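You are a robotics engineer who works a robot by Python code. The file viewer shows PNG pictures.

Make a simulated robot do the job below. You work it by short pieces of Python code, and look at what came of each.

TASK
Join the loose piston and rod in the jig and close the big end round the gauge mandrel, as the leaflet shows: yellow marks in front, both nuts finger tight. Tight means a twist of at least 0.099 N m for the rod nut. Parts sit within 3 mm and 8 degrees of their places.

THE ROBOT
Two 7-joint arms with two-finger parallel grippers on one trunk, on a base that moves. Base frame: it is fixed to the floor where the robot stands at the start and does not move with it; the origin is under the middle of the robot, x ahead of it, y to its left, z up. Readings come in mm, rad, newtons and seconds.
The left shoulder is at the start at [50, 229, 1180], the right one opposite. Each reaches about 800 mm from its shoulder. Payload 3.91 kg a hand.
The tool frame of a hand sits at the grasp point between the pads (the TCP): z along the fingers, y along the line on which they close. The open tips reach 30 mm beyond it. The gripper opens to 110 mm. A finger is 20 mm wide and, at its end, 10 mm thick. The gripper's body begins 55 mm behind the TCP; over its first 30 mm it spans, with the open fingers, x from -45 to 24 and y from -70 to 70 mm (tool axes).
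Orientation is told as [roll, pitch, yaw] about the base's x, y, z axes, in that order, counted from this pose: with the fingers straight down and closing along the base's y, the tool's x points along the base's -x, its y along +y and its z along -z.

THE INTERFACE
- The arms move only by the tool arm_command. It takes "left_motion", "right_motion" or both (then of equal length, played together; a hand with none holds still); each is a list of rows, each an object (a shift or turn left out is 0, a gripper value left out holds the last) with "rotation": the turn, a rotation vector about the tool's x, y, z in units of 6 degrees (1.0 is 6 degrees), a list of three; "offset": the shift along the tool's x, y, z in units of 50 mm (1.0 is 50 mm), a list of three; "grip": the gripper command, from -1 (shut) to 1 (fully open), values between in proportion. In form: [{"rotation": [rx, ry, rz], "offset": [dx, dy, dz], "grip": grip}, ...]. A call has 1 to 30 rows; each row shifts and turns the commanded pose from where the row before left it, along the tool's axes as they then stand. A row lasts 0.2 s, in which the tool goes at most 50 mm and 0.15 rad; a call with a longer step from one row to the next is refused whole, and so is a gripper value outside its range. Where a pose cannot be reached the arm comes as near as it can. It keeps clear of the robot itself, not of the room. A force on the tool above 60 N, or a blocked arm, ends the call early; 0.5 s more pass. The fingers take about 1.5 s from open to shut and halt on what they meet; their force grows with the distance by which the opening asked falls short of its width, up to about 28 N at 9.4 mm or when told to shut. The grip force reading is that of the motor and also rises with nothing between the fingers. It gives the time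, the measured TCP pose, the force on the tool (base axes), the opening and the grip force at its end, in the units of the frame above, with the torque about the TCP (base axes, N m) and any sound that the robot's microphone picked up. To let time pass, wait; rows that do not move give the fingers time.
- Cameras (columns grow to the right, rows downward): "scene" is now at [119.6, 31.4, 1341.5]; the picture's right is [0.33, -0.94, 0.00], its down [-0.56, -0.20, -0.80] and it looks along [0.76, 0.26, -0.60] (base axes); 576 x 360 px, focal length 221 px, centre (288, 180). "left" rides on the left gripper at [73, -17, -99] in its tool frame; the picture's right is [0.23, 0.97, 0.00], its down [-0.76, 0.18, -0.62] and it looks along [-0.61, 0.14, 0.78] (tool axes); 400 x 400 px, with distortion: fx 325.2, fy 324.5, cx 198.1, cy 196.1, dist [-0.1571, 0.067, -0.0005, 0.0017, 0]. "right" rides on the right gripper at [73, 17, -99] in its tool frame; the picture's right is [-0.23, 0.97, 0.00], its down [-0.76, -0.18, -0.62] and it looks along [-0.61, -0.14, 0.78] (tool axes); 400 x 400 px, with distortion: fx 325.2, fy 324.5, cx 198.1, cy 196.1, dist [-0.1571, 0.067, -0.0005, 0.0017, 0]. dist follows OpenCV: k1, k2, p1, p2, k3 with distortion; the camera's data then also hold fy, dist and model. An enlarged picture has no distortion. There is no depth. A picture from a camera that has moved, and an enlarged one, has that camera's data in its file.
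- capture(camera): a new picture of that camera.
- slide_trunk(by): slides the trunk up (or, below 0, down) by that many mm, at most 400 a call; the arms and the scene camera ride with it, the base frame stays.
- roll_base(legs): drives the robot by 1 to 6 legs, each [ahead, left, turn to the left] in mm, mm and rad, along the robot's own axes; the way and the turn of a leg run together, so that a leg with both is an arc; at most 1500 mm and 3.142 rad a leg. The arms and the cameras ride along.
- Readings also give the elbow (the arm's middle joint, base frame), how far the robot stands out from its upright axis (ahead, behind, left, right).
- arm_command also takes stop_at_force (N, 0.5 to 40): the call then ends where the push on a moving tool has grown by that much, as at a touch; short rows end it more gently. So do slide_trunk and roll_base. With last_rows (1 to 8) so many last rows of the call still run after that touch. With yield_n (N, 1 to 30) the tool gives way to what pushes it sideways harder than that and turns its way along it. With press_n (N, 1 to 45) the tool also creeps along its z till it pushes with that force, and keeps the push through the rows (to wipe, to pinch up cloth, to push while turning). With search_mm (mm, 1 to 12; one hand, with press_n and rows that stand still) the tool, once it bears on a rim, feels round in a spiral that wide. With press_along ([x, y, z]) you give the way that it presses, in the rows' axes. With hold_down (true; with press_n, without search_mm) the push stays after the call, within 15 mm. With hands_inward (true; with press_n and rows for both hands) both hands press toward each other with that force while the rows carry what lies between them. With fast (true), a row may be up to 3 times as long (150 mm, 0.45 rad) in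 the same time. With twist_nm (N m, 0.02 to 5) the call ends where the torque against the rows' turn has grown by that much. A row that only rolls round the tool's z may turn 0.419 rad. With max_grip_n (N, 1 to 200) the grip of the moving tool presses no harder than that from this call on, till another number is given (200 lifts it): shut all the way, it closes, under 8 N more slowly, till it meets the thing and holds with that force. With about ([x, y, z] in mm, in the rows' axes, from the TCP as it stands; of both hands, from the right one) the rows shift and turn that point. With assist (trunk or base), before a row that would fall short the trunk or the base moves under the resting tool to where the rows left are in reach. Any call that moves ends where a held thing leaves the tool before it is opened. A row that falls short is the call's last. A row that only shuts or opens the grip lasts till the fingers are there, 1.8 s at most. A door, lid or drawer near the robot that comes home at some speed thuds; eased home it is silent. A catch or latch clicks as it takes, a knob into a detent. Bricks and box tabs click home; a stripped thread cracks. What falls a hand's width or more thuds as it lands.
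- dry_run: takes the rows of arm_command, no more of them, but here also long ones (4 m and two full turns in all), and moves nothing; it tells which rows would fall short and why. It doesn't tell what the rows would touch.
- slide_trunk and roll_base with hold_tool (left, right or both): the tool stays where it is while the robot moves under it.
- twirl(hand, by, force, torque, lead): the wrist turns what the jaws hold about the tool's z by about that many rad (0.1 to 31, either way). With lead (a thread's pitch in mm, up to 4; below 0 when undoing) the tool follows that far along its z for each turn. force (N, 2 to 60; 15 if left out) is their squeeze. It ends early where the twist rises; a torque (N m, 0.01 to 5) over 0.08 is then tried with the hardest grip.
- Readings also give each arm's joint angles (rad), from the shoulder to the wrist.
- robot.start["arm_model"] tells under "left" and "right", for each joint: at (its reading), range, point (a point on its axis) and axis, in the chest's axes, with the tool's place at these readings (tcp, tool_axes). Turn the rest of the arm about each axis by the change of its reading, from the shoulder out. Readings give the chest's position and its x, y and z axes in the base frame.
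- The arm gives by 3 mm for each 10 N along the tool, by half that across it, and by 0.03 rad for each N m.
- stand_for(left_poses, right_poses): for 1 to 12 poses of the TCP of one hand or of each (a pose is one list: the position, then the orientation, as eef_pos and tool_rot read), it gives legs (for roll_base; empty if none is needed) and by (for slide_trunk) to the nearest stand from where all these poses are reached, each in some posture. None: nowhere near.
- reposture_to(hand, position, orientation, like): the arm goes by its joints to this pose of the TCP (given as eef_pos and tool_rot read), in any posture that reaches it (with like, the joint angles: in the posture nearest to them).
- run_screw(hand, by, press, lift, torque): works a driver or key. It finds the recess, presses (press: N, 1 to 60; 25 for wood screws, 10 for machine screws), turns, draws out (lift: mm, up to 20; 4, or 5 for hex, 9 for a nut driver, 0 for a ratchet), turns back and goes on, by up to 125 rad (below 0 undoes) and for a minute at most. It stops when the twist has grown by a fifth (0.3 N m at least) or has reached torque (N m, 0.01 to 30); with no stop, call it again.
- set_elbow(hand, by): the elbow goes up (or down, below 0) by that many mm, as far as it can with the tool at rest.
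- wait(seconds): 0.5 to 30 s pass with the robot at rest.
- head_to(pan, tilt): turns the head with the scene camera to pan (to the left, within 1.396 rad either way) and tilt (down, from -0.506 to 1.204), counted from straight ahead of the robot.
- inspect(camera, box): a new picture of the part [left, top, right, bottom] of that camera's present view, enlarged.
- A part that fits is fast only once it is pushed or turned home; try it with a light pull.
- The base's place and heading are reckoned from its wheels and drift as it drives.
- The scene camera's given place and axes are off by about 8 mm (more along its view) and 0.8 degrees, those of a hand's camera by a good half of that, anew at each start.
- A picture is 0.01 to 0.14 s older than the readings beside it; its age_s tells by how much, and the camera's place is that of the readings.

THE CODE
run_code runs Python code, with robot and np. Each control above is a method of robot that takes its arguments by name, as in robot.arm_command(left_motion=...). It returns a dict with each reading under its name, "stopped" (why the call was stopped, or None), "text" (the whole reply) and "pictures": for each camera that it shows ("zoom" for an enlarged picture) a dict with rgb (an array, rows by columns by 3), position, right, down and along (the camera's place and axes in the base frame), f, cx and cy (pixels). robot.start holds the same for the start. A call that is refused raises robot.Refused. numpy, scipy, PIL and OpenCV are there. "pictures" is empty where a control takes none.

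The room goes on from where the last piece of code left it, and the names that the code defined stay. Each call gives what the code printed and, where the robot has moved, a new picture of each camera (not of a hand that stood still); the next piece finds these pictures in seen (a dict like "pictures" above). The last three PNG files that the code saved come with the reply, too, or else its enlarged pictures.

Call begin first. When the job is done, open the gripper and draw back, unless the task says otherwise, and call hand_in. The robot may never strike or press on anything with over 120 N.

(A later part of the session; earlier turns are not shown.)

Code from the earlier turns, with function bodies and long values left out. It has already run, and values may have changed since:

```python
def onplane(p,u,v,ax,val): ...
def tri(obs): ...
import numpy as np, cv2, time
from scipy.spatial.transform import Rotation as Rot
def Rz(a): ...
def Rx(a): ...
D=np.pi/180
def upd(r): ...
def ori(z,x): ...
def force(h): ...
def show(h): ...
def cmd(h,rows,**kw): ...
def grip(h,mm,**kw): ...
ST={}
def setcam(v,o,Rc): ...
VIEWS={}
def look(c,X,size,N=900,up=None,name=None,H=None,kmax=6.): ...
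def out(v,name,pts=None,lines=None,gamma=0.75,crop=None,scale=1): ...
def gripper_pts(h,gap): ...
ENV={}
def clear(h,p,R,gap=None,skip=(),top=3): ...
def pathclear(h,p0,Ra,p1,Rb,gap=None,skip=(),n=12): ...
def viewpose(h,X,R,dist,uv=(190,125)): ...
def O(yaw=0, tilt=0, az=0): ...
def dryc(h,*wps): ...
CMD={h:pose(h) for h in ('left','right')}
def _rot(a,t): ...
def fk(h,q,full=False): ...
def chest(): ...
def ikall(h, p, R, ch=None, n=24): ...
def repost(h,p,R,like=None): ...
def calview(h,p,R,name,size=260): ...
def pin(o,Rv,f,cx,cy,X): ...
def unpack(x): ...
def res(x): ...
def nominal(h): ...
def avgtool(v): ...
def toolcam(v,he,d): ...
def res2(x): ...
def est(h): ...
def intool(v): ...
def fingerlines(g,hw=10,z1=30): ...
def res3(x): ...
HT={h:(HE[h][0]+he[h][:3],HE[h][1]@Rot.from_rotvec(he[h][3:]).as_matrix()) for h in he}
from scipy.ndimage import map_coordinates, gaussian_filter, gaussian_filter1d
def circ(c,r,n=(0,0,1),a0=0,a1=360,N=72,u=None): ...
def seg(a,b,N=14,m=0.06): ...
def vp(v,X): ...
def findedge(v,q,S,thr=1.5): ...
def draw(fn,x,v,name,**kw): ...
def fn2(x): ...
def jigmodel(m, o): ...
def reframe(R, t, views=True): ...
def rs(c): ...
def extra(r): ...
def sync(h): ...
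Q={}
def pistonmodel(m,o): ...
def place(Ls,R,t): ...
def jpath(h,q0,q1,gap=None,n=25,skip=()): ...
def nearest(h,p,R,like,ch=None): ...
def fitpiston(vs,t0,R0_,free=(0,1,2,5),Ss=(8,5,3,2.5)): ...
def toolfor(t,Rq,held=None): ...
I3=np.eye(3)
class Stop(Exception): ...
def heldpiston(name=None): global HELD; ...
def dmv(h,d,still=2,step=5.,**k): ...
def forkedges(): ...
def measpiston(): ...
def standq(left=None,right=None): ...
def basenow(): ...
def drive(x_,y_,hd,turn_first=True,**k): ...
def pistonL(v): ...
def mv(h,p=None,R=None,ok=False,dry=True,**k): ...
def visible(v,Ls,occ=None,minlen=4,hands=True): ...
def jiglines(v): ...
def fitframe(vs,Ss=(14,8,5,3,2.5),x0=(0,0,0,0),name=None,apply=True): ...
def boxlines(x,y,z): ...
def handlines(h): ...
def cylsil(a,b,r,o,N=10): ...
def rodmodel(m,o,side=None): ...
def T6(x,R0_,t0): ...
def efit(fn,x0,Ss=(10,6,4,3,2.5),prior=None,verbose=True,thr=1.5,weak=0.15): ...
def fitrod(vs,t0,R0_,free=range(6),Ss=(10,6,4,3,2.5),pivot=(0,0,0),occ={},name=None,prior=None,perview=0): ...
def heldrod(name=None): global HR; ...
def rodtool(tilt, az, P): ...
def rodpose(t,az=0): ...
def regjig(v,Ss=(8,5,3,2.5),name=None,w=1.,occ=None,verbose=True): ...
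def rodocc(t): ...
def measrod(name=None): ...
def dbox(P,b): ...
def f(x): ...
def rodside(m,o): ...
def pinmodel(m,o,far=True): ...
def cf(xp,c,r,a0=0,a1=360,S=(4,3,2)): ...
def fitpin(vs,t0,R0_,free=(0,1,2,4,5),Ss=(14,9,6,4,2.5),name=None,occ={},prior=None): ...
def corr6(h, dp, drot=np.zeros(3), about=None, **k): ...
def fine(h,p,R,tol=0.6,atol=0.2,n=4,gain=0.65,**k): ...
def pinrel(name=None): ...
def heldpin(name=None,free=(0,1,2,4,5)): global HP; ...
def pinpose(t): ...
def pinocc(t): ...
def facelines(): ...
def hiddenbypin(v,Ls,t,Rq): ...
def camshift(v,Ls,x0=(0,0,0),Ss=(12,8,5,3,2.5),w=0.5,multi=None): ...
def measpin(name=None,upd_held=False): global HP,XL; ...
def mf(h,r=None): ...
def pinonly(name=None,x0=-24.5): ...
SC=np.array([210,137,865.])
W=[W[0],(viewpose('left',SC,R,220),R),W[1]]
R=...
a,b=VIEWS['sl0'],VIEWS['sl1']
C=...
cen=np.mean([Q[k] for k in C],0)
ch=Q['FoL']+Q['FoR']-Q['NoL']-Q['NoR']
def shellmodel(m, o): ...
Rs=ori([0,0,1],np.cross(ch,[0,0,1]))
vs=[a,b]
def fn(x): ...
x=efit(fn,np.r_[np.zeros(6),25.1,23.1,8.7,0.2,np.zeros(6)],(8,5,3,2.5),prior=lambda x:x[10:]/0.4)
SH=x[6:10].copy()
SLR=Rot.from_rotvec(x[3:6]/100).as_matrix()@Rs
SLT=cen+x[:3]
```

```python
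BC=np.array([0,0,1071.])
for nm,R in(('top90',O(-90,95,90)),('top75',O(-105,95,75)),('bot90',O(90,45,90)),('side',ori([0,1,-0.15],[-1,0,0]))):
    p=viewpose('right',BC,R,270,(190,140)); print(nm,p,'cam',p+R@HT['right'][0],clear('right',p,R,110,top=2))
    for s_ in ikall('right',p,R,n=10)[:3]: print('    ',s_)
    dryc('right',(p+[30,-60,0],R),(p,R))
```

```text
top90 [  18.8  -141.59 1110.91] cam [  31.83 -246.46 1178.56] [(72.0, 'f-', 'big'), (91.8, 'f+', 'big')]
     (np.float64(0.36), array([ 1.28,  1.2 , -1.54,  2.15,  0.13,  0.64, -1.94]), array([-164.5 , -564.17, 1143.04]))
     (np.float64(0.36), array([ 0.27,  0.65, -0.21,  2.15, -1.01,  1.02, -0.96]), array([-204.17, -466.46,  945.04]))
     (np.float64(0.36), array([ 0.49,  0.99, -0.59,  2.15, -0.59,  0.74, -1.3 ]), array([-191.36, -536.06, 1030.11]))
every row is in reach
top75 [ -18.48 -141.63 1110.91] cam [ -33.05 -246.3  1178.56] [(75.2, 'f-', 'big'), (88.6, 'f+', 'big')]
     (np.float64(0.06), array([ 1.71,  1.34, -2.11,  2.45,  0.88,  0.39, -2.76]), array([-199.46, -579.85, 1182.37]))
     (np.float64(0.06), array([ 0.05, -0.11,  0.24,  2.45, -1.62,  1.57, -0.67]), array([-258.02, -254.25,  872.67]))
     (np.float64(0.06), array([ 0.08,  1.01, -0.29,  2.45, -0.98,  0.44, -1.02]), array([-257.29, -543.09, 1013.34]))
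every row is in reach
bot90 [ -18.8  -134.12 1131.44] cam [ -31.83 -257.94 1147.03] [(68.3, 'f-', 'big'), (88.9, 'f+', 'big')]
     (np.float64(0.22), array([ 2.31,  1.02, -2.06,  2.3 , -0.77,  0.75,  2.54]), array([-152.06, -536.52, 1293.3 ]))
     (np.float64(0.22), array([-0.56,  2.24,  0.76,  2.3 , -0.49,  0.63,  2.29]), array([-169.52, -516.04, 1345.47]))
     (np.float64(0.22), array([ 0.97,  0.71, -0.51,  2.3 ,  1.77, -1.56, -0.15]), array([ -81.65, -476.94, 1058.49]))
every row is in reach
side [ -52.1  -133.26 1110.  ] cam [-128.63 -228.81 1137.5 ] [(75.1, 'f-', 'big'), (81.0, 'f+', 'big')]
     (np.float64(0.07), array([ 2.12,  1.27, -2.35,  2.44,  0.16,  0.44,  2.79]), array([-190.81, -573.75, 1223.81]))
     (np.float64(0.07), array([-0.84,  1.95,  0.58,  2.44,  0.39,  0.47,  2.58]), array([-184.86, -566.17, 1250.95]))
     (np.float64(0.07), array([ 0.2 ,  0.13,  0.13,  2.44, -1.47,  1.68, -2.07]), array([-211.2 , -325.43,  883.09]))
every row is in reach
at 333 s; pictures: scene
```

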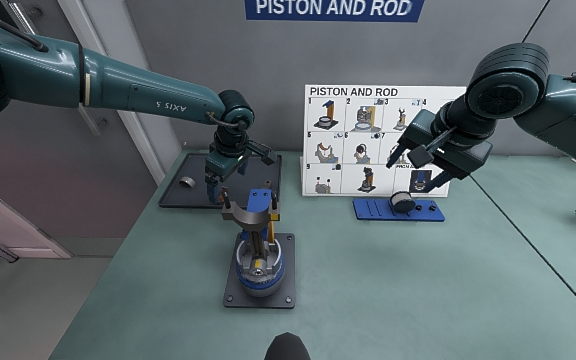

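```python
ROBS=ori([0,1,-0.15],[-1,0,0]); pOBS=viewpose('right',BC,ROBS,275,(190,140))+[20,0,0]
mv('right',pOBS+[40,-60,0],ROBS,check=30); mv('right',pOBS,ROBS,check=30)
vr=look('right',[10,0,1030],220,N=1000,name='a'); regjig(vr); vs=look('scene',[0,0,1030],200,N=1000,name='b'); regjig(vs)
def bigmodel(m,o,studs=True):
    # origin at the big end's centre; front is -x
    Rb,W,hb,ht,zn,wn,yy,ys,rs,ls=m; f=-1 if o[0]<0 else 1; g=1 if o[1]>0 else -1; E=[]
    E+=[circ([f*ht,0,0],Rb,n=(1,0,0),a0=184,a1=356,N=50),circ([-f*ht,0,0],Rb,n=(1,0,0),a0=184,a1=356,N=50)]
    for s in(1,-1):
        E+=[seg([f*ht,s*wn,-zn],[f*ht,s*yy,-hb],12,.15),seg([f*ht,s*yy,-hb],[f*ht,s*W,-hb],6,.2),seg([f*ht,s*W,-hb],[f*ht,s*W,0],8,.12)]
        if o[2]>10: E+=[seg([k*ht,s*W,0],[k*ht,s*Rb,0],8,.12) for k in(1,-1)]+[seg([-ht,s*W,0],[ht,s*W,0],10,.1),seg([-ht,s*Rb,0],[ht,s*Rb,0],10,.1)]
        if studs: E+=cylsil([0,s*ys,6],[0,s*ys,ls-9],rs,o,12)
    if abs(o[1])>60: E+=[seg([-f*ht,g*W,-hb],[-f*ht,g*W,0],8,.12),seg([-ht,g*W,-hb],[ht,g*W,-hb],10,.1)]
    return E
def bigocc(c):
    c=np.array(c,float); o={}
    for i,y0 in enumerate(np.arange(0,24,2.)):
        z1=-np.sqrt(25.5**2-y0**2)-0.3
        for s in(1,-1): o['b%d_%d'%(i,s)]=(c+[-10.4,min(s*y0,s*(y0+2)),max(-43,-43+(y0+2-12)*1.6)],c+[10.4,max(s*y0,s*(y0+2)),z1])
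    for s in(1,-1):
        o['bb%d'%s]=(c+[-10.4,min(s*26,s*41.2),-17],c+[10.4,max(s*26,s*41.2),-0.3]); o['st%d'%s]=('cyl',c[0],c[1]+s*34,3.5,c[2],c[2]+34)
    return o
BIG=np.array([25.45,41.8,17.6,10.9,43.9,12,28.2,34.0,3.77,33.8]); BT=np.array([0.3,-0.4,1071.5]); BR=I3.copy()
for v,n in((vr,'a'),(vs,'b')): out(v,n,lines=visible(v,place(bigmodel(BIG,v['position']-BT),BR,BT),bigocc(BT))+jiglines(v))
```

```text
right p [   6.2 -196.4 1114.2] err [0.6 1.1 2.9] rerr [ 0.35 -0.   -0.12] F [-0.5 -0.3  0.4] M [ 0.02 -0.01 -0.03] gap 70.2 q [ 0.59  1.3  -0.62  2.18  2.64 -0.84  0.3 ] elb [-221. -580. 1113.]
right p [ -33.  -137.9 1113. ] err [ 1.4 -0.4  1.7] rerr [ 0.23  0.06 -0.12] F [-0.4  0.2  0.2] M [0.   0.04 0.01] gap 70.2 q [ 0.66  1.23 -0.74  2.38  2.42 -0.62  0.51] elb [-207. -569. 1097.]
   fit n 176 of 262 median px 0.37 inl 0.78
   jig seen shifted [-0.24  1.47  0.51] [-0.08 -0.11 -0.03]
   fit n 256 of 287 median px 0.3 inl 0.94
   jig seen shifted [ 0.12  0.09 -0.52] [ 0.05 -0.11 -0.01]
at 338 s; pictures: scene, right, a.png, b.png
```

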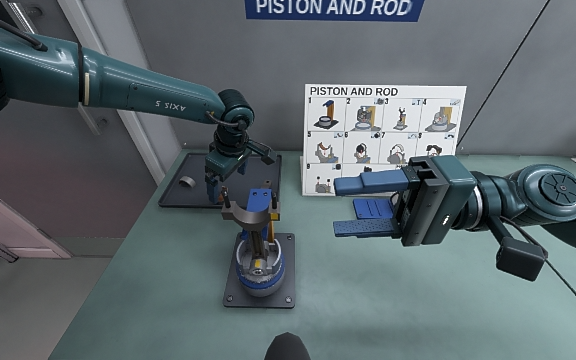

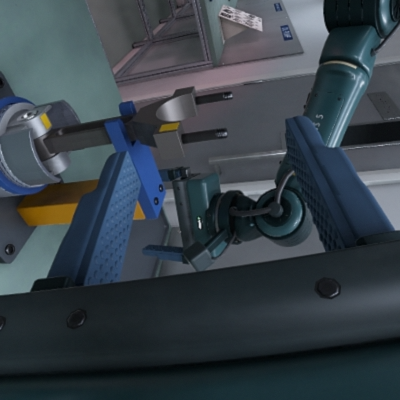

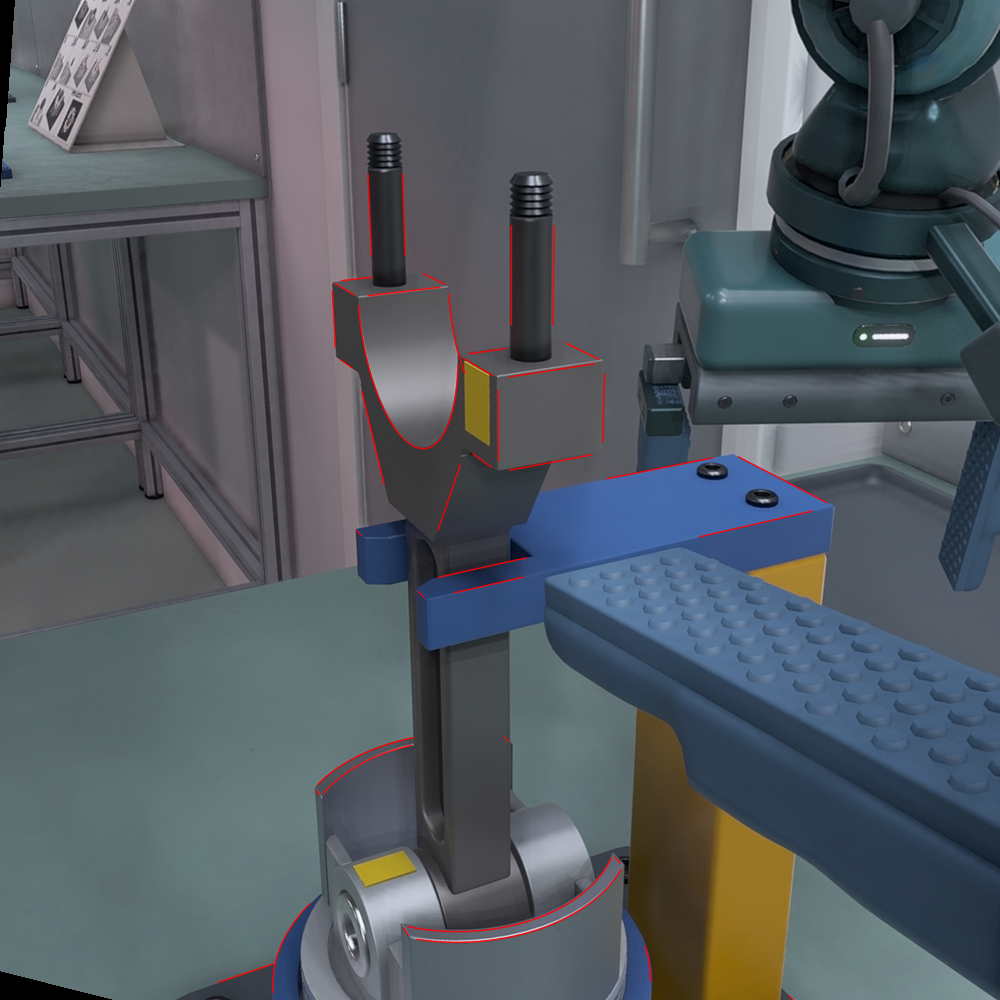

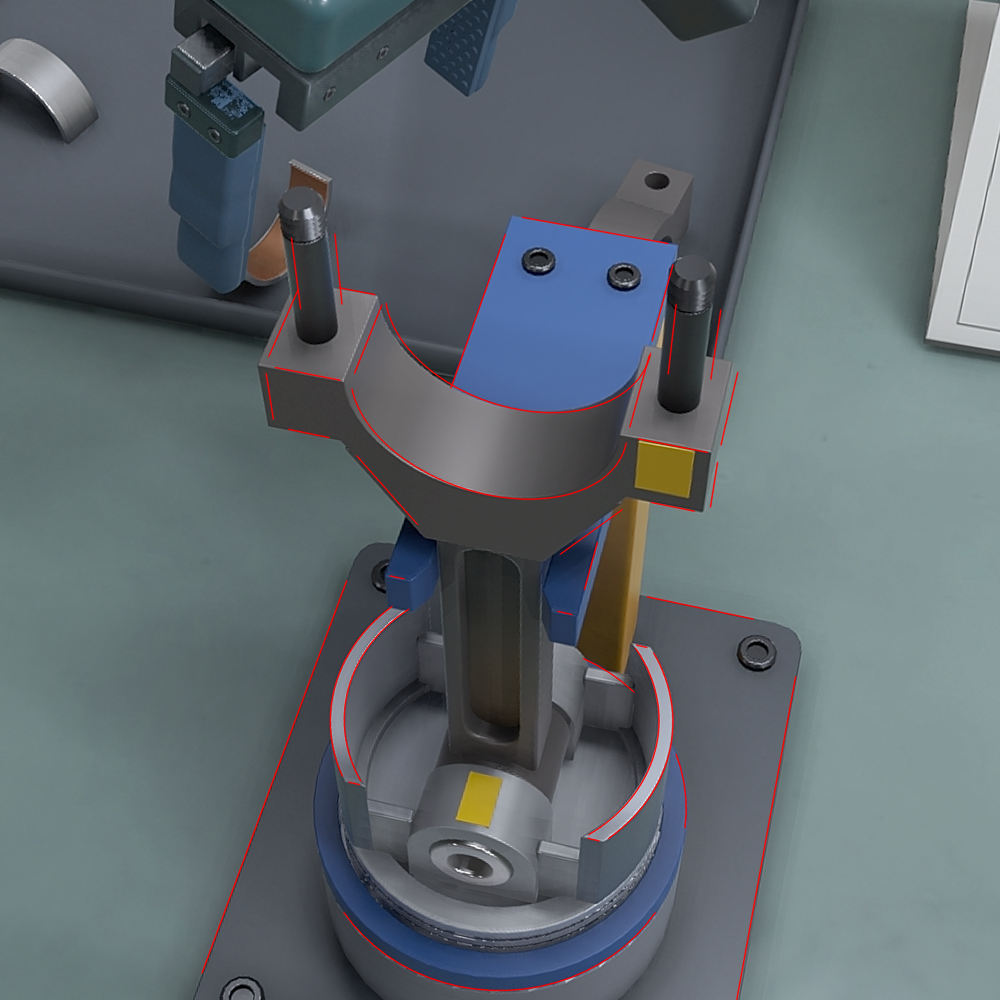

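```python
def fitbig(vs,t0=None,R0_=None,shape=False,Ss=(10,6,4,2.5),name=None,occ={},free=range(6),verbose=True,studs=True,sw=1.):
    t0=BT if t0 is None else t0; R0_=BR if R0_ is None else R0_; free=list(free); nf=len(free)
    def masks(v):
        Ls=place(bigmodel(BIG,R0_.T@(v['position']-t0),studs),R0_,t0); M=[]
        for k,L in enumerate(Ls):
            for V in visible(v,[L],dict(bigocc(t0),**occ)):
                i=int(np.argmin(np.linalg.norm(L-V[0],axis=1))); M.append((k,i,i+len(V)))
        return M
    Ms=[masks(v) for v in vs]
    def P(x):
        y=np.zeros(6); y[free]=x[:nf]; m=BIG.copy()
        if shape: m[:9]=m[:9]+x[nf:]
        return Rot.from_rotvec(y[3:]/100).as_matrix()@R0_,t0+y[:3],m
    def fn(x):
        R,t,m=P(x); r=[]
        for v,M in zip(vs,Ms):
            Ls=place(bigmodel(m,R0_.T@(v['position']-t0),studs),R,t); r+=[(v,Ls[k][i:j]) for k,i,j in M]
        return r
    x=efit(fn,np.zeros(nf+(9 if shape else 0)),Ss,prior=lambda x:x[[i for i,k in enumerate(free) if k>2]]*sw,verbose=verbose); R,t,m=P(x)
    if name:
        for i,v in enumerate(vs): draw(fn,x,v,name+str(i))
    if verbose: print('   big end at',t,'rot',Rot.from_matrix(R).as_rotvec()/D, m if shape else '')
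    return t,R,m
BT,BR,BIG=fitbig([vr,vs],BT+[0,1.2,0],Rx(-0.5*D),shape=True,name='a')
for v,u,s_ in((vr,(531,173),-1),(vr,(385,133),1)): print(onplane(v,*u,1,BT[1]+s_*34+0.3)-BT)
Rg=ori([0,0,-1],SLR[:,1]); pg=np.array([SLT[0],SLT[1],854.0+30.3]); print(pg,Rg[:,0])
ENV['tray']=([182,-25,850],[422,303,854]); ENV['rim']=([180,-25,850],[190,303,863]); ENV.pop('shellL',None)
grip('left',32); print(clear('left',pg,Rg,32,top=5))
mv('left',[215,135,960],O(110,5,0),check=20); mv('left',pg+[0,0,38],Rg,check=15); fine('left',pg+[0,0,38],Rg,n=2)
def fitshell(vs,t0,R0_,free=range(6),Ss=(12,8,5,3,2.5),name=None,occ={},prior=None,verbose=True):
    free=list(free); Ls=[visible(v,place(shellmodel(SH,R0_.T@(v['position']-t0)),R0_,t0),occ) for v in vs]
    def P(x):
        y=np.zeros(6); y[free]=x; dR=Rot.from_rotvec(y[3:]/100).as_matrix(); return dR,t0-dR@t0+y[:3]
    def fn(x):
        dR,dt=P(x); return [(v,L@dR.T+dt) for v,LL in zip(vs,Ls) for L in LL]
    x=efit(fn,np.zeros(len(free)),Ss,prior=prior,verbose=verbose); dR,dt=P(x)
    if name:
        for i,v in enumerate(vs): draw(fn,x,v,name+str(i))
    return dR@t0+dt,dR@R0_
v=look('left',SLT-[0,0,10],80,N=700); t,R=fitshell([v],SLT,SLR,free=(0,1,2,5),name='b'); print(t-SLT,Rot.from_matrix(R@SLR.T).as_rotvec()/D)
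```

```text
fit n 478 of 504 median px 0.27 inl 0.87
   big end at [   0.85    1.05 1070.99] rot [-0.45  0.11 -0.16] [25.58 42.01 17.65 10.95 44.   12.14 28.19 34.05  3.78 33.8 ]
[  0.07 -33.7   33.64]
[ 0.53 34.3  33.23]
[212.63 138.11 884.3 ] [ 0.93 -0.36  0.  ]
left gap 31.8 gf 0.1 F [ 0.5 -0.1 -0.2]
[(0.3, 'f+', 'tray'), (0.3, 'f-', 'tray'), (3.9, 'f+', 'rim'), (4.3, 'f+', 'table'), (4.3, 'f-', 'table')]
left p [215.  136.2 959.7] err [ 0.   1.2 -0.3] rerr [0.08 0.09 0.07] F [-0.2 -0.2  0.1] M [-0.05  0.02 -0.01] gap 31.8 q [ 1.88  0.48 -2.18  1.37 -1.25  1.12 -0.48] elb [ -25.  307. 1254.]
left p [209.4 138.5 921.6] err [-3.3  0.4 -0.7] rerr [ 0.37  0.16 -0.01] F [-0.3 -0.3 -0.2] M [ 0.03 -0.02  0.  ] gap 31.8 q [ 1.79  0.44 -2.2   1.28 -1.2   1.14  0.31] elb [ -16.  296. 1234.]
left fine 2 at [214.4  138.15 923.61] err [1.77 0.05 1.31] rerr [-0.24 -0.34 -0.13] F [ 0.4  0.4 -0.5] q [ 1.79  0.44 -2.2   1.27 -1.2   1.13  0.3 ]
   fit n 105 of 128 median px 0.42 inl 0.74
[-0.36  0.69  0.29] [-0.   -0.    0.43]
at 345 s; pictures: scene, left, a0.png, a1.png, b0.png
```

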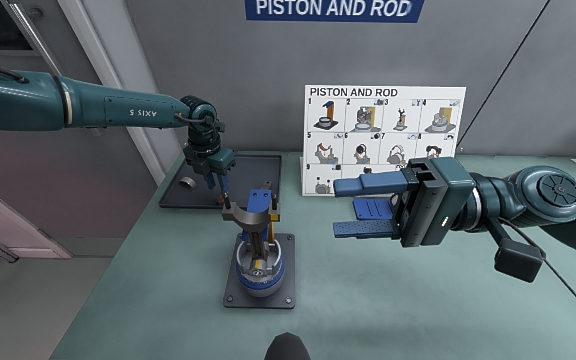

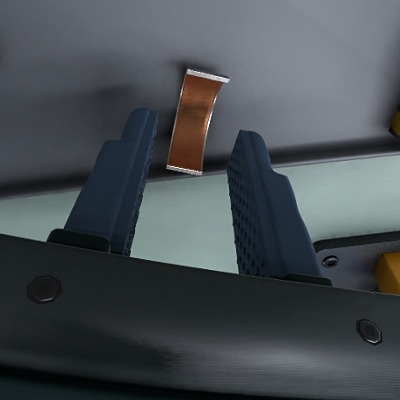

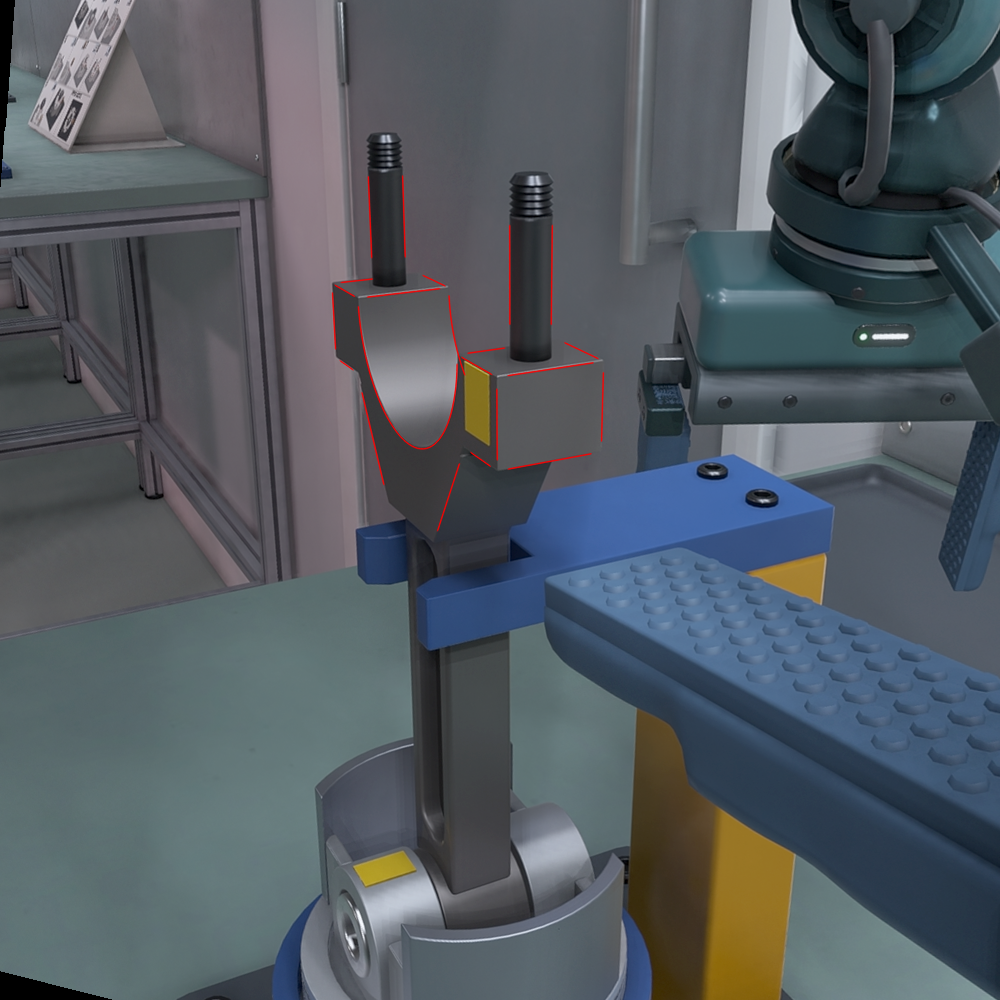

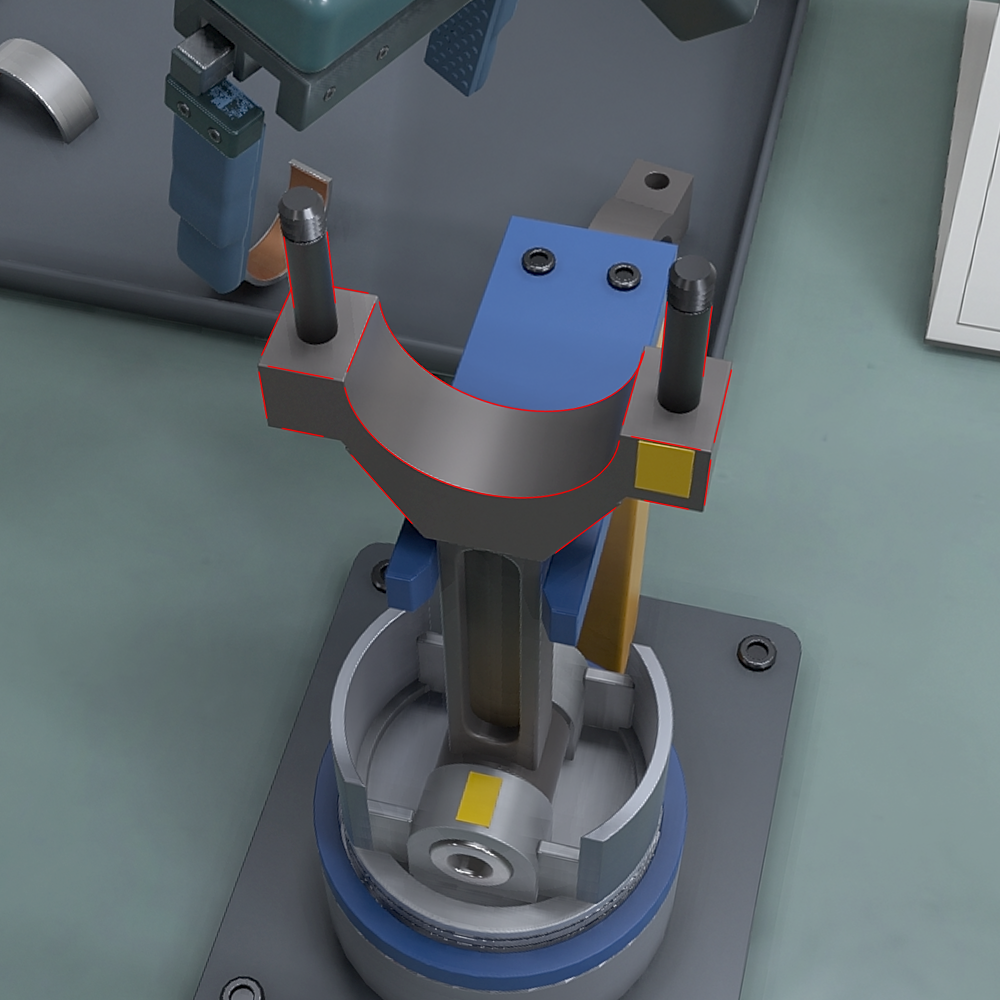

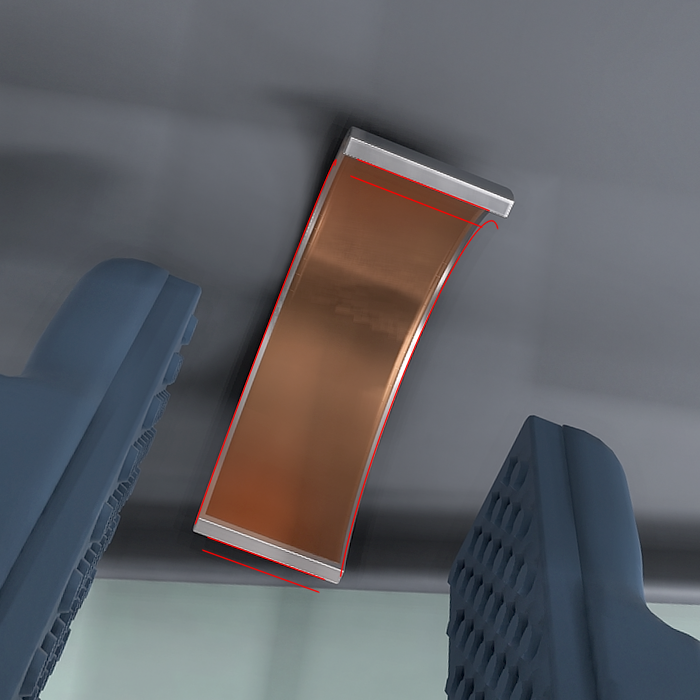

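```python
def coarse(v,Ls,rng=3.5,verbose=False,cap=6.):
    # best shift (3-D, across the view) of the lines so that they lie on edges
    findedge(v,np.array([[50,50.],[51,51],[52,52]]),2)
    if '_gr' not in v: v['_gr']=[np.gradient(gaussian_filter(c,0.8)) for c in v['_g']]
    Q_=[vp(v,L) for L in Ls]; T=np.vstack([np.gradient(q,axis=0) for q in Q_]); T/=np.linalg.norm(T,axis=1)[:,None]+1e-9; N=np.stack([-T[:,1],T[:,0]],1); q=np.vstack(Q_)
    X=np.vstack(Ls).mean(0); mm=np.linalg.norm(X-v['position'])/v['f']; n=int(rng/mm/1.5); g=np.arange(-n,n+1)*1.5
    H,W_=v['rgb'].shape[:2]; Sx,Sy=np.meshgrid(g,g); S=np.stack([Sx.ravel(),Sy.ravel()],1)
    P=np.round(q[None]+S[:,None]).astype(int); ok=(P[...,0]>=0)&(P[...,0]<W_)&(P[...,1]>=0)&(P[...,1]<H); x_=P[...,0].clip(0,W_-1); y_=P[...,1].clip(0,H-1)
    G=np.sqrt(sum((gx[y_,x_]*N[:,0]+gy[y_,x_]*N[:,1])**2 for gy,gx in v['_gr'])/3)
    sc=(np.sqrt(np.minimum(G,cap))*ok).mean(1)-0.02*(np.linalg.norm(S,axis=1)*mm/rng)**2; s_=S[sc.argmax()]
    d=mm*(s_[0]*v['right']+s_[1]*v['down'])
    if verbose: print('   coarse',d,round(sc.max(),2),round(np.median(sc),2))
    return d
def shellrel(t0,R0_,name=None,free=(0,1,2,5),size=80,prior=None):
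    v=look('left',t0-R0_[:,2]*10,size,N=700)
    d=coarse(v,visible(v,place(shellmodel(SH,R0_.T@(v['position']-t0)),R0_,t0),{}),verbose=True)
    t,Rq=fitshell([v],t0+d,R0_,free=free,name=name,Ss=(5,3,2.5),prior=prior); p,R=v['avg']
    print('   shell at',t,'in tool',R.T@(t-p),'axis in tool',(R.T@Rq)[:,0].round(3),'up in tool',(R.T@Rq)[:,2].round(3)); return t,Rq,(R.T@(t-p),R.T@Rq)
upd(robot.wait(seconds=0.5)); print(est('left')[0])
t,Rq,HS=shellrel(SLT,SLR,'b')
```

```text
[214.34 137.99 923.42]
   coarse [ 1.1  -0.13 -0.51] 2.32 1.07
   fit n 121 of 128 median px 0.26 inl 0.84
   shell at [214.05 138.03 879.04] in tool [-0.59 -0.01 44.38] axis in tool [0.01 1.   0.  ] up in tool [ 0.01  0.   -1.  ]
at 345 s; pictures: scene, b0.png
```

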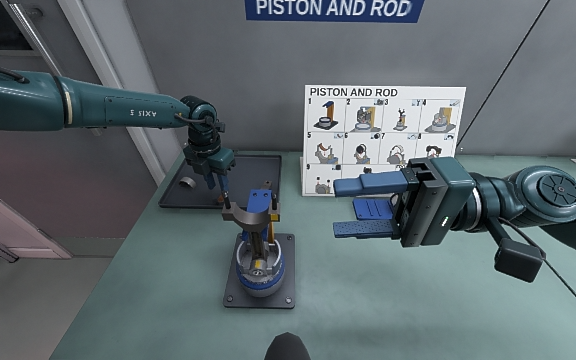

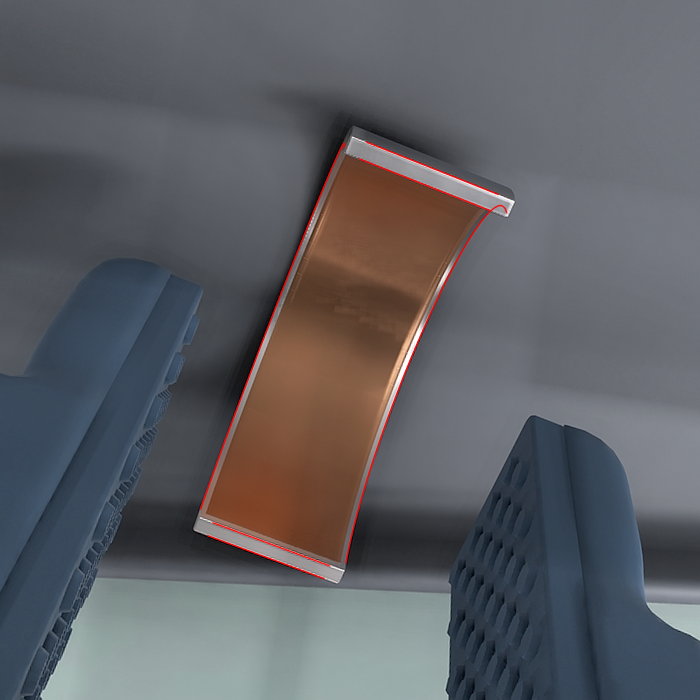

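```python
sync('left'); corr6('left',[-0.4,0.1,-33],[0,0,0.2],step=6,stop_at_force=4)
t,Rq,HS=shellrel(t,Rq)
p,R=est('left'); d=t-p
r=dmv('left',[0.7*d[0],0.7*d[1],-(HS[0][2]-5)-1.5],step=1,stop_at_force=3,ok=True); print(force('left'))
t,Rq,HS=shellrel(t,Rq,'a')
```

```text
coarse [-0.77  0.82  0.51] 2.12 1.06
   fit n 119 of 128 median px 0.25 inl 0.92
   shell at [212.74 138.85 878.04] in tool [-0.23 -0.48 11.68] axis in tool [-0.  1. -0.] up in tool [ 0. -0. -1.]
   > stopped in row 10 (left hand): the force on the tool changed by as much as was asked; the commanded pose now lies on the row's line, as far along as the tool got
STOPPED stopped in row 10 (left hand): the force on the tool changed by as much as was asked; the commanded pose now lies on the row's line, as far along as the tool got
   CMD reset to reading
[-1.11  0.1   2.1 ]
   coarse [ 0.37 -0.41 -0.27] 2.29 1.08
   fit n 122 of 128 median px 0.28 inl 0.9
   shell at [213.56 138.45 878.38] in tool [-1.02 -0.09  5.49] axis in tool [-0.  1.  0.] up in tool [ 0.  0. -1.]
at 350 s; pictures: scene, left, a0.png
```

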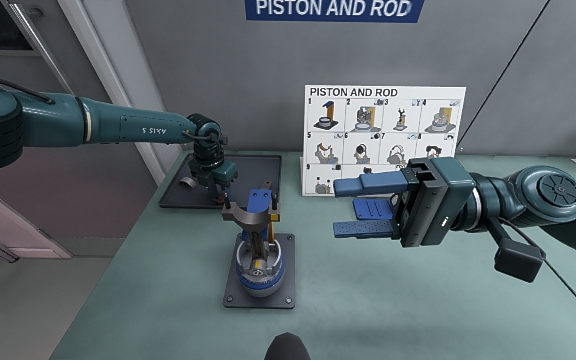

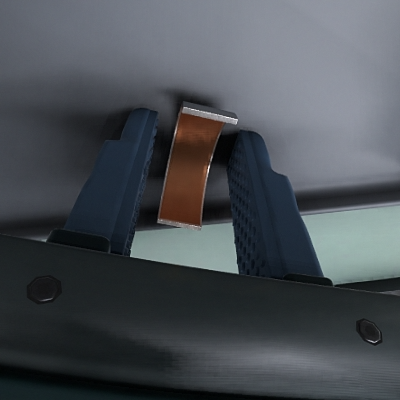

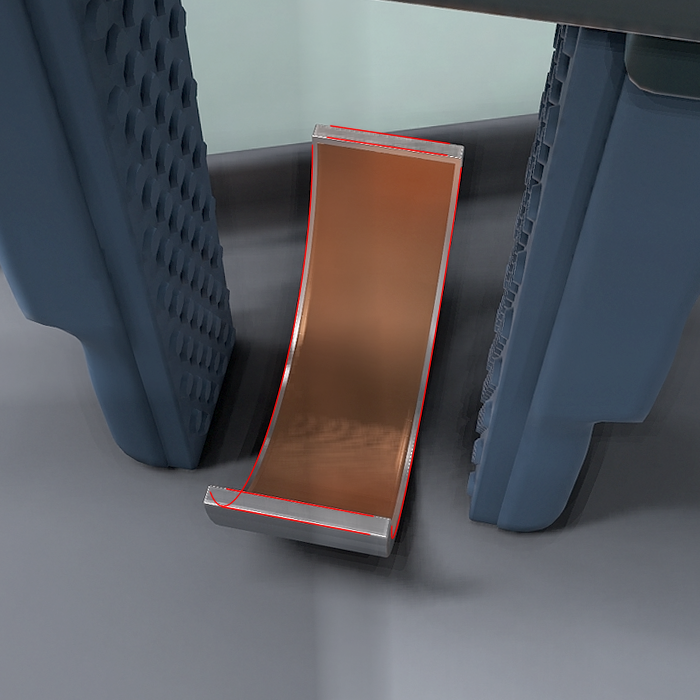

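```python
dmv('left',[0,0,0.25]); print(force('left'))
grip('left',22); grip('left',0,max_grip_n=12); r=cmd('left',[{}]*3); print(ST['left_finger_gap'],ST['left_finger_force'],mf('left',r))
def heldshell(name=None,free=range(6)):
    global HS
    p,R=est('left'); t,Rq,HS=shellrel(p+R@HS[0],R@HS[1],name,free=free,size=70); print('   gap',ST['left_finger_gap'],'gf',ST['left_finger_force'])
heldshell()
dmv('left',[0,0,6],step=2); heldshell()
dmv('left',[15,-10,0],step=20,still=0); dmv('left',[-15,10,0],step=20); heldshell('a')
```

```text
[-0.11 -0.39 -0.3 ]
left gap 21.7 gf 0.0 F [-0.9  0.2 -0.1]
left gap 17.7 gf 10.9 F [-0.1  0.  -0.4]
17.7 10.8 [-0.16  0.32 -0.1 ]
   coarse [-0.35  0.21  0.23] 2.21 1.14
   fit n 93 of 96 median px 0.37 inl 0.85
   shell at [214.19 139.06 879.59] in tool [-1.16 -0.04  4.78] axis in tool [-0.    1.    0.01] up in tool [-0.01  0.01 -1.  ]
   gap 17.7 gf 10.8
   coarse [ 0.  0. -0.] 2.36 1.05
   fit n 92 of 97 median px 0.29 inl 0.86
   shell at [215.27 137.63 886.98] in tool [-0.73 -0.25  4.02] axis in tool [-0.    1.    0.01] up in tool [-0.02  0.01 -1.  ]
   gap 17.7 gf 10.9
   coarse [ 0.  0. -0.] 2.3 1.06
   fit n 94 of 97 median px 0.31 inl 0.8
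   shell at [214.03 139.12 887.06] in tool [-0.69 -0.29  3.97] axis in tool [-0.  1.  0.] up in tool [-0.02  0.   -1.  ]
   gap 17.7 gf 10.8
at 355 s; pictures: scene, left, a0.png
```

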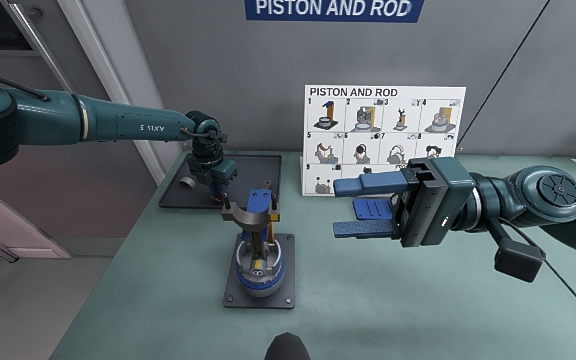

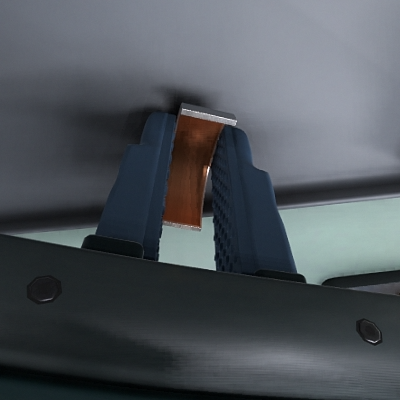

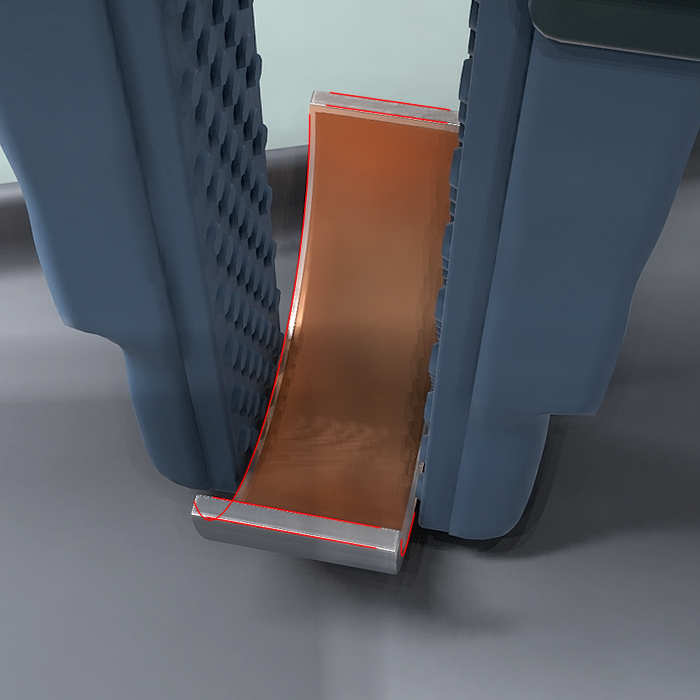

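```python
HS=(np.array([-1.0,-0.1,5.2]),np.array([[0,1,0],[1,0,0],[0,0,-1.]]))
Rsh=Rz(np.pi)   # shell frame turned so that the camera ends on the right side
def shellpose(t,Rq=None): return toolfor(t,(BR if Rq is None else Rq)@Rsh,HS)
P=shellpose(BT+[0,0,68]); print(P[0],P[1][:,0])
W=[([205,150,930],O(150,0)),([130,150,1100],O(105,0)),([50,60,1150],O(90,0)),P,shellpose(BT+[0,0,35]),shellpose(BT)]
q=dryc('left',*W); print(clear('left',*W[-1],18,top=4))
def handdist():
    pl,Rl=CMD['left']; pr,Rr_=CMD['right']
    return handd(pl,Rl,pr,Rr_)
from scipy.spatial import cKDTree
def handd(pl,Rl,pr,Rr_):
    A=np.vstack(list(gripper_pts('left',ST['left_finger_gap']).values()))@Rl.T+pl; B=np.vstack(list(gripper_pts('right',ST['right_finger_gap']).values()))@Rr_.T+pr
    return round(float(cKDTree(A).query(B)[0].min()),1)
print([handd(np.array(p,float),R,*CMD['right']) for p,R in W])
```

```text
[   0.76    0.09 1144.2 ] [-0.   -1.    0.01]
every row is in reach
[(-3.8, 'f+', 'big'), (-2.3, 'f-', 'big'), (16.1, 'f+', 'rod'), (16.1, 'f-', 'rod')]
[278.2, 223.0, 112.0, 66.8, 39.0, 10.5]
at 355 s; pictures: scene
```

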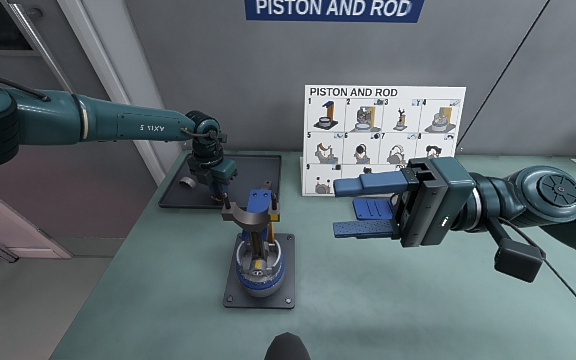

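```python
import inspect as _i
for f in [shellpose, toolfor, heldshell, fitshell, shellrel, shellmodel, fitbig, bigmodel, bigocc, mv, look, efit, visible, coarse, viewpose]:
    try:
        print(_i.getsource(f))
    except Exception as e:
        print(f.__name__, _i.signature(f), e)
print(HS)
show('left'); show('right')
```

```text
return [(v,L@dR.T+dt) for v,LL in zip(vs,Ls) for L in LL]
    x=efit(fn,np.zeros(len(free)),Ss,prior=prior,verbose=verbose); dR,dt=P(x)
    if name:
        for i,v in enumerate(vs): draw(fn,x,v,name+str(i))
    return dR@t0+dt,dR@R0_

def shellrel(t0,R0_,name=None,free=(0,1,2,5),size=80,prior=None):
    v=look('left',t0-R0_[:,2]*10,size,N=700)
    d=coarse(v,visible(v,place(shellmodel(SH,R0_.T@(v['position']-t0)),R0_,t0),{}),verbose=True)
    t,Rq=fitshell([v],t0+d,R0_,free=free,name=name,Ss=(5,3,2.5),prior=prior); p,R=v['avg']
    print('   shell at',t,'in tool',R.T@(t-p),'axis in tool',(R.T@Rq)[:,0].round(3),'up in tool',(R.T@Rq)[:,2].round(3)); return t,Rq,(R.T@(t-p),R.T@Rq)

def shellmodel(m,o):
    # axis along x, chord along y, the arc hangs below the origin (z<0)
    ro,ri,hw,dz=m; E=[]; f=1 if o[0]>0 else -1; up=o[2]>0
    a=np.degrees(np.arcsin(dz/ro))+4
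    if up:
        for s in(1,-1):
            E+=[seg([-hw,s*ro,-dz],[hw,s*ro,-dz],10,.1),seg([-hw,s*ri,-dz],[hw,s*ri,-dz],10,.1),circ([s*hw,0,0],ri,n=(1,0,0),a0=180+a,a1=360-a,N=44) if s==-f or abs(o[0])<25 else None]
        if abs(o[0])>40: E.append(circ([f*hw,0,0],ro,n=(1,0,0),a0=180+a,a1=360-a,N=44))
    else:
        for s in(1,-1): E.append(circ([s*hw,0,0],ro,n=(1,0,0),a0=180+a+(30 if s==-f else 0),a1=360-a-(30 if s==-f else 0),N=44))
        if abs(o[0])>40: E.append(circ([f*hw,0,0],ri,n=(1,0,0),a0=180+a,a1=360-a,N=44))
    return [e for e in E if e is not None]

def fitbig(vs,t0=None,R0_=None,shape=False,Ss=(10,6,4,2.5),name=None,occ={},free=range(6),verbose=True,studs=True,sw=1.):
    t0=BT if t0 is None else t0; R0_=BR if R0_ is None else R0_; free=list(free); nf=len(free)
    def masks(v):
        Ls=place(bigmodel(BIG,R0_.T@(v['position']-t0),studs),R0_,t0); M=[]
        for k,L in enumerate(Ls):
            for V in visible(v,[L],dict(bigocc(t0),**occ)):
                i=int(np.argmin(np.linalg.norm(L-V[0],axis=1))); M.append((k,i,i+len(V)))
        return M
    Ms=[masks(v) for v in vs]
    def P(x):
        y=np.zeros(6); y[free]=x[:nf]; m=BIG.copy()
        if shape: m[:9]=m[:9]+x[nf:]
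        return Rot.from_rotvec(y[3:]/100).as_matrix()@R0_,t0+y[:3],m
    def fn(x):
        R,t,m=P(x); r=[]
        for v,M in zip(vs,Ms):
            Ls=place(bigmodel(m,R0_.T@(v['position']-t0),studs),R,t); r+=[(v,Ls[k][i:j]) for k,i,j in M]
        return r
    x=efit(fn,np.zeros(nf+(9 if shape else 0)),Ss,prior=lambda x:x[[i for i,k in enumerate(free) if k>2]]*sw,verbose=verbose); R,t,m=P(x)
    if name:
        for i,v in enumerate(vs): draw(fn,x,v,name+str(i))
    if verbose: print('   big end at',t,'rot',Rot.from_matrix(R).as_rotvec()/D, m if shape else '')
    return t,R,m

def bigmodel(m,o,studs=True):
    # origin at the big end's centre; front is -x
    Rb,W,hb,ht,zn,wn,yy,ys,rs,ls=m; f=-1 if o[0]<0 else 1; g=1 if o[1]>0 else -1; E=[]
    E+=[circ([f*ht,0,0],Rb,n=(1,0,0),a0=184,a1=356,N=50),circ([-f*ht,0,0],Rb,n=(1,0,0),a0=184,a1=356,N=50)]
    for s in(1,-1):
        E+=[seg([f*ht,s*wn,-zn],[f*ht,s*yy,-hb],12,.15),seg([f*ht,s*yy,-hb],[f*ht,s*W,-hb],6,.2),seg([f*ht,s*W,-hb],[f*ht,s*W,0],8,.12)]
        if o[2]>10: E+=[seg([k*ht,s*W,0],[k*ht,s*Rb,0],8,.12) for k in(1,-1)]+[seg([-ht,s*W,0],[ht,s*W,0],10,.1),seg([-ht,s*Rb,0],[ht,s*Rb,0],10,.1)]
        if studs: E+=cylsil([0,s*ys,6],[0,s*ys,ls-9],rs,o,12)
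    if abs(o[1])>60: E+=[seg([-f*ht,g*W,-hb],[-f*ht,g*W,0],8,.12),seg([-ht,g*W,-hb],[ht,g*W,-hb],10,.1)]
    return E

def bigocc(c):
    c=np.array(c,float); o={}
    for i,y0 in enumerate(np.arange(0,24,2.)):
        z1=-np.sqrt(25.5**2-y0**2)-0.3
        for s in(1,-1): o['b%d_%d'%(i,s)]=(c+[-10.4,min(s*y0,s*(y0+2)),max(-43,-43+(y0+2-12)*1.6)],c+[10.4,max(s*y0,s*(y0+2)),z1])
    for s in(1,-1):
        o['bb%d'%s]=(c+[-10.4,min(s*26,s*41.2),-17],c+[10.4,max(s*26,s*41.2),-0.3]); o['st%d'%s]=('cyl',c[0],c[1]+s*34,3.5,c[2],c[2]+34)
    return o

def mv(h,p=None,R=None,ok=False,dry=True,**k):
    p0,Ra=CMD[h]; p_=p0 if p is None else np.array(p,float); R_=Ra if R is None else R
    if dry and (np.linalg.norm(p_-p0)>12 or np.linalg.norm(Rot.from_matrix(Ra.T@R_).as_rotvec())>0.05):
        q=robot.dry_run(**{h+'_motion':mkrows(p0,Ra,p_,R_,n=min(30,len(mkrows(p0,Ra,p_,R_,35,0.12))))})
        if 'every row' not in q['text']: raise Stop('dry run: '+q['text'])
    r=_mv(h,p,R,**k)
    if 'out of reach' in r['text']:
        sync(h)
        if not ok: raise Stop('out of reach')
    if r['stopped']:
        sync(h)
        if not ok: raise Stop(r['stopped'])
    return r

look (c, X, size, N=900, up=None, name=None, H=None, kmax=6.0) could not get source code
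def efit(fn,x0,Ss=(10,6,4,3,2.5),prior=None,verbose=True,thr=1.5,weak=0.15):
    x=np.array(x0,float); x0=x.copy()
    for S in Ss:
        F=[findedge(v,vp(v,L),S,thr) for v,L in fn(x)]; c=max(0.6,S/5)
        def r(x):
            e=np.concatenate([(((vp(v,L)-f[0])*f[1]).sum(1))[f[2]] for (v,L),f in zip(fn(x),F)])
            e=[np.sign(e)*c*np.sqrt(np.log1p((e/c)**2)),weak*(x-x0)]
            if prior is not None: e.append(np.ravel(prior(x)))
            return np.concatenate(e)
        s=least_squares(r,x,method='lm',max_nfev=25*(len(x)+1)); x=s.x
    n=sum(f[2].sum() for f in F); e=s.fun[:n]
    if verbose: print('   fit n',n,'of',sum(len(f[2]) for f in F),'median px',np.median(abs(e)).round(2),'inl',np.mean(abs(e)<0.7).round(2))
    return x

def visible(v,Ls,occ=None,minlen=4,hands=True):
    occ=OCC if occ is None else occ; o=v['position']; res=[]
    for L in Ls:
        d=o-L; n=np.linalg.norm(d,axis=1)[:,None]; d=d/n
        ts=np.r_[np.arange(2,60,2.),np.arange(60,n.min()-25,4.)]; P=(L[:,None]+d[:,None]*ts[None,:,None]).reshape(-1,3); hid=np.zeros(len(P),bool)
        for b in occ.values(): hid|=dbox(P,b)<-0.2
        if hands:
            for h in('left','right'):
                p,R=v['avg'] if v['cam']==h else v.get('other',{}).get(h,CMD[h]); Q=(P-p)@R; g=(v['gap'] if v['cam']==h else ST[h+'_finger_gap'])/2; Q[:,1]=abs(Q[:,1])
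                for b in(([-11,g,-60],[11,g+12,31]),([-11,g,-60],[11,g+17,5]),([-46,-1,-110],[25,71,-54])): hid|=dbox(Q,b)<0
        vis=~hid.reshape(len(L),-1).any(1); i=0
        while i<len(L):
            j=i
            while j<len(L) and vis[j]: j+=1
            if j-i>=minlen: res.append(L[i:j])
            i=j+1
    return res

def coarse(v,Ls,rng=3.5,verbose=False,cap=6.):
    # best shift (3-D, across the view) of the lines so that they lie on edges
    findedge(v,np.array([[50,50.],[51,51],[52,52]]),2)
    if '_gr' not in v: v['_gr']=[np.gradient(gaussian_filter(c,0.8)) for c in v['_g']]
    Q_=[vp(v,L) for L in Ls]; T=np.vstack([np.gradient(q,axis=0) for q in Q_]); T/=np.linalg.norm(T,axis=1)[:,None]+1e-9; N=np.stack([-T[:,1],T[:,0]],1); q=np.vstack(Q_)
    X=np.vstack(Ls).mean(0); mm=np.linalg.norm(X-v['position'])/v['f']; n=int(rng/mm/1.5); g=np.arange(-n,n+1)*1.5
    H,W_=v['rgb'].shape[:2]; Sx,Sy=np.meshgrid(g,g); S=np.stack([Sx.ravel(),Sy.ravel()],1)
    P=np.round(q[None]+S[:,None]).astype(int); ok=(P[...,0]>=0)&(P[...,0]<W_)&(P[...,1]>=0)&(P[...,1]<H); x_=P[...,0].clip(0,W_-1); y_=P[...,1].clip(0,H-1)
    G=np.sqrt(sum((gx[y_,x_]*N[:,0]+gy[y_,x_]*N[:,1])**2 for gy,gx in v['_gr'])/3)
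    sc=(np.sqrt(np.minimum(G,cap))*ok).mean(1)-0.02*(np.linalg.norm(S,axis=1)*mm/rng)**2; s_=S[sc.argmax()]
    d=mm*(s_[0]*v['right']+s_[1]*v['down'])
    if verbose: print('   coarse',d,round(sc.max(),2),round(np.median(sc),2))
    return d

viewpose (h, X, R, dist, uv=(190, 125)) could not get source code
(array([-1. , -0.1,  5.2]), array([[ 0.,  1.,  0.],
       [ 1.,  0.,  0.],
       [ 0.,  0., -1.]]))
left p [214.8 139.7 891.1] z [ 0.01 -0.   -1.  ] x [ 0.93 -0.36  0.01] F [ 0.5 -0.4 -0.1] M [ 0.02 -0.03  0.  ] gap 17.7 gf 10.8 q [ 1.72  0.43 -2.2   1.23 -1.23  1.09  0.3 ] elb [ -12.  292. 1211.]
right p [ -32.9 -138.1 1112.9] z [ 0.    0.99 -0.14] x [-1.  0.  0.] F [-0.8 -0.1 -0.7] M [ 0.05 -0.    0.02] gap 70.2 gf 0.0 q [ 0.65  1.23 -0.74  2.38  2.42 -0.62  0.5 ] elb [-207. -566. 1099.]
at 355 s; pictures: none, as the robot has not moved
```

```python
pr=CMD['right'][0]+np.array([0,-45,5])
pl,Rl=shellpose(BT)
print(pl,Rl, handd(pl,Rl,pr,CMD['right'][1]))
mv('right',pr,None)
show('right')
mv('left',[205,150,930],O(150,0))
show('left')
```

```text
[   0.76    0.09 1076.2 ] [[-0.   -1.   -0.  ]
 [-1.    0.   -0.01]
 [ 0.01  0.   -1.  ]] 43.1
right p [ -35.2 -182.8 1116.2] err [-0.8 -0.3 -0.1] rerr [ 0.23  0.06 -0.12] F [-0.1 -0.4  0.5] M [-0.03 -0.    0.01] gap 70.2 q [ 0.47  1.4  -0.55  2.35  2.7  -0.73  0.24] elb [-247. -585. 1134.]
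right p [ -35.2 -182.8 1116.2] z [ 0.    0.99 -0.14] x [-1.  0.  0.] F [ 0.2  0.3 -0.8] M [-0.03 -0.    0.01] gap 70.2 gf 0.1 q [ 0.47  1.4  -0.55  2.35  2.7  -0.73  0.24] elb [-247. -585. 1134.]
left p [202.9 149.1 930.6] err [-2.1 -0.9  0.6] rerr [-0.21 -0.01 -0.01] F [0.  0.3 0.4] M [ 0.01 -0.03  0.02] gap 17.7 q [ 1.8   0.5  -2.17  1.33 -1.23  1.16  0.16] elb [ -25.  314. 1236.]
left p [202.9 149.1 930.6] z [ 0. -0. -1.] x [ 0.87 -0.5   0.  ] F [ 0.4  0.8 -0.5] M [ 0.01 -0.03  0.02] gap 17.7 gf 11.2 q [ 1.8   0.5  -2.17  1.33 -1.23  1.16  0.16] elb [ -25.  314. 1236.]
at 357 s; pictures: scene, right, left
```

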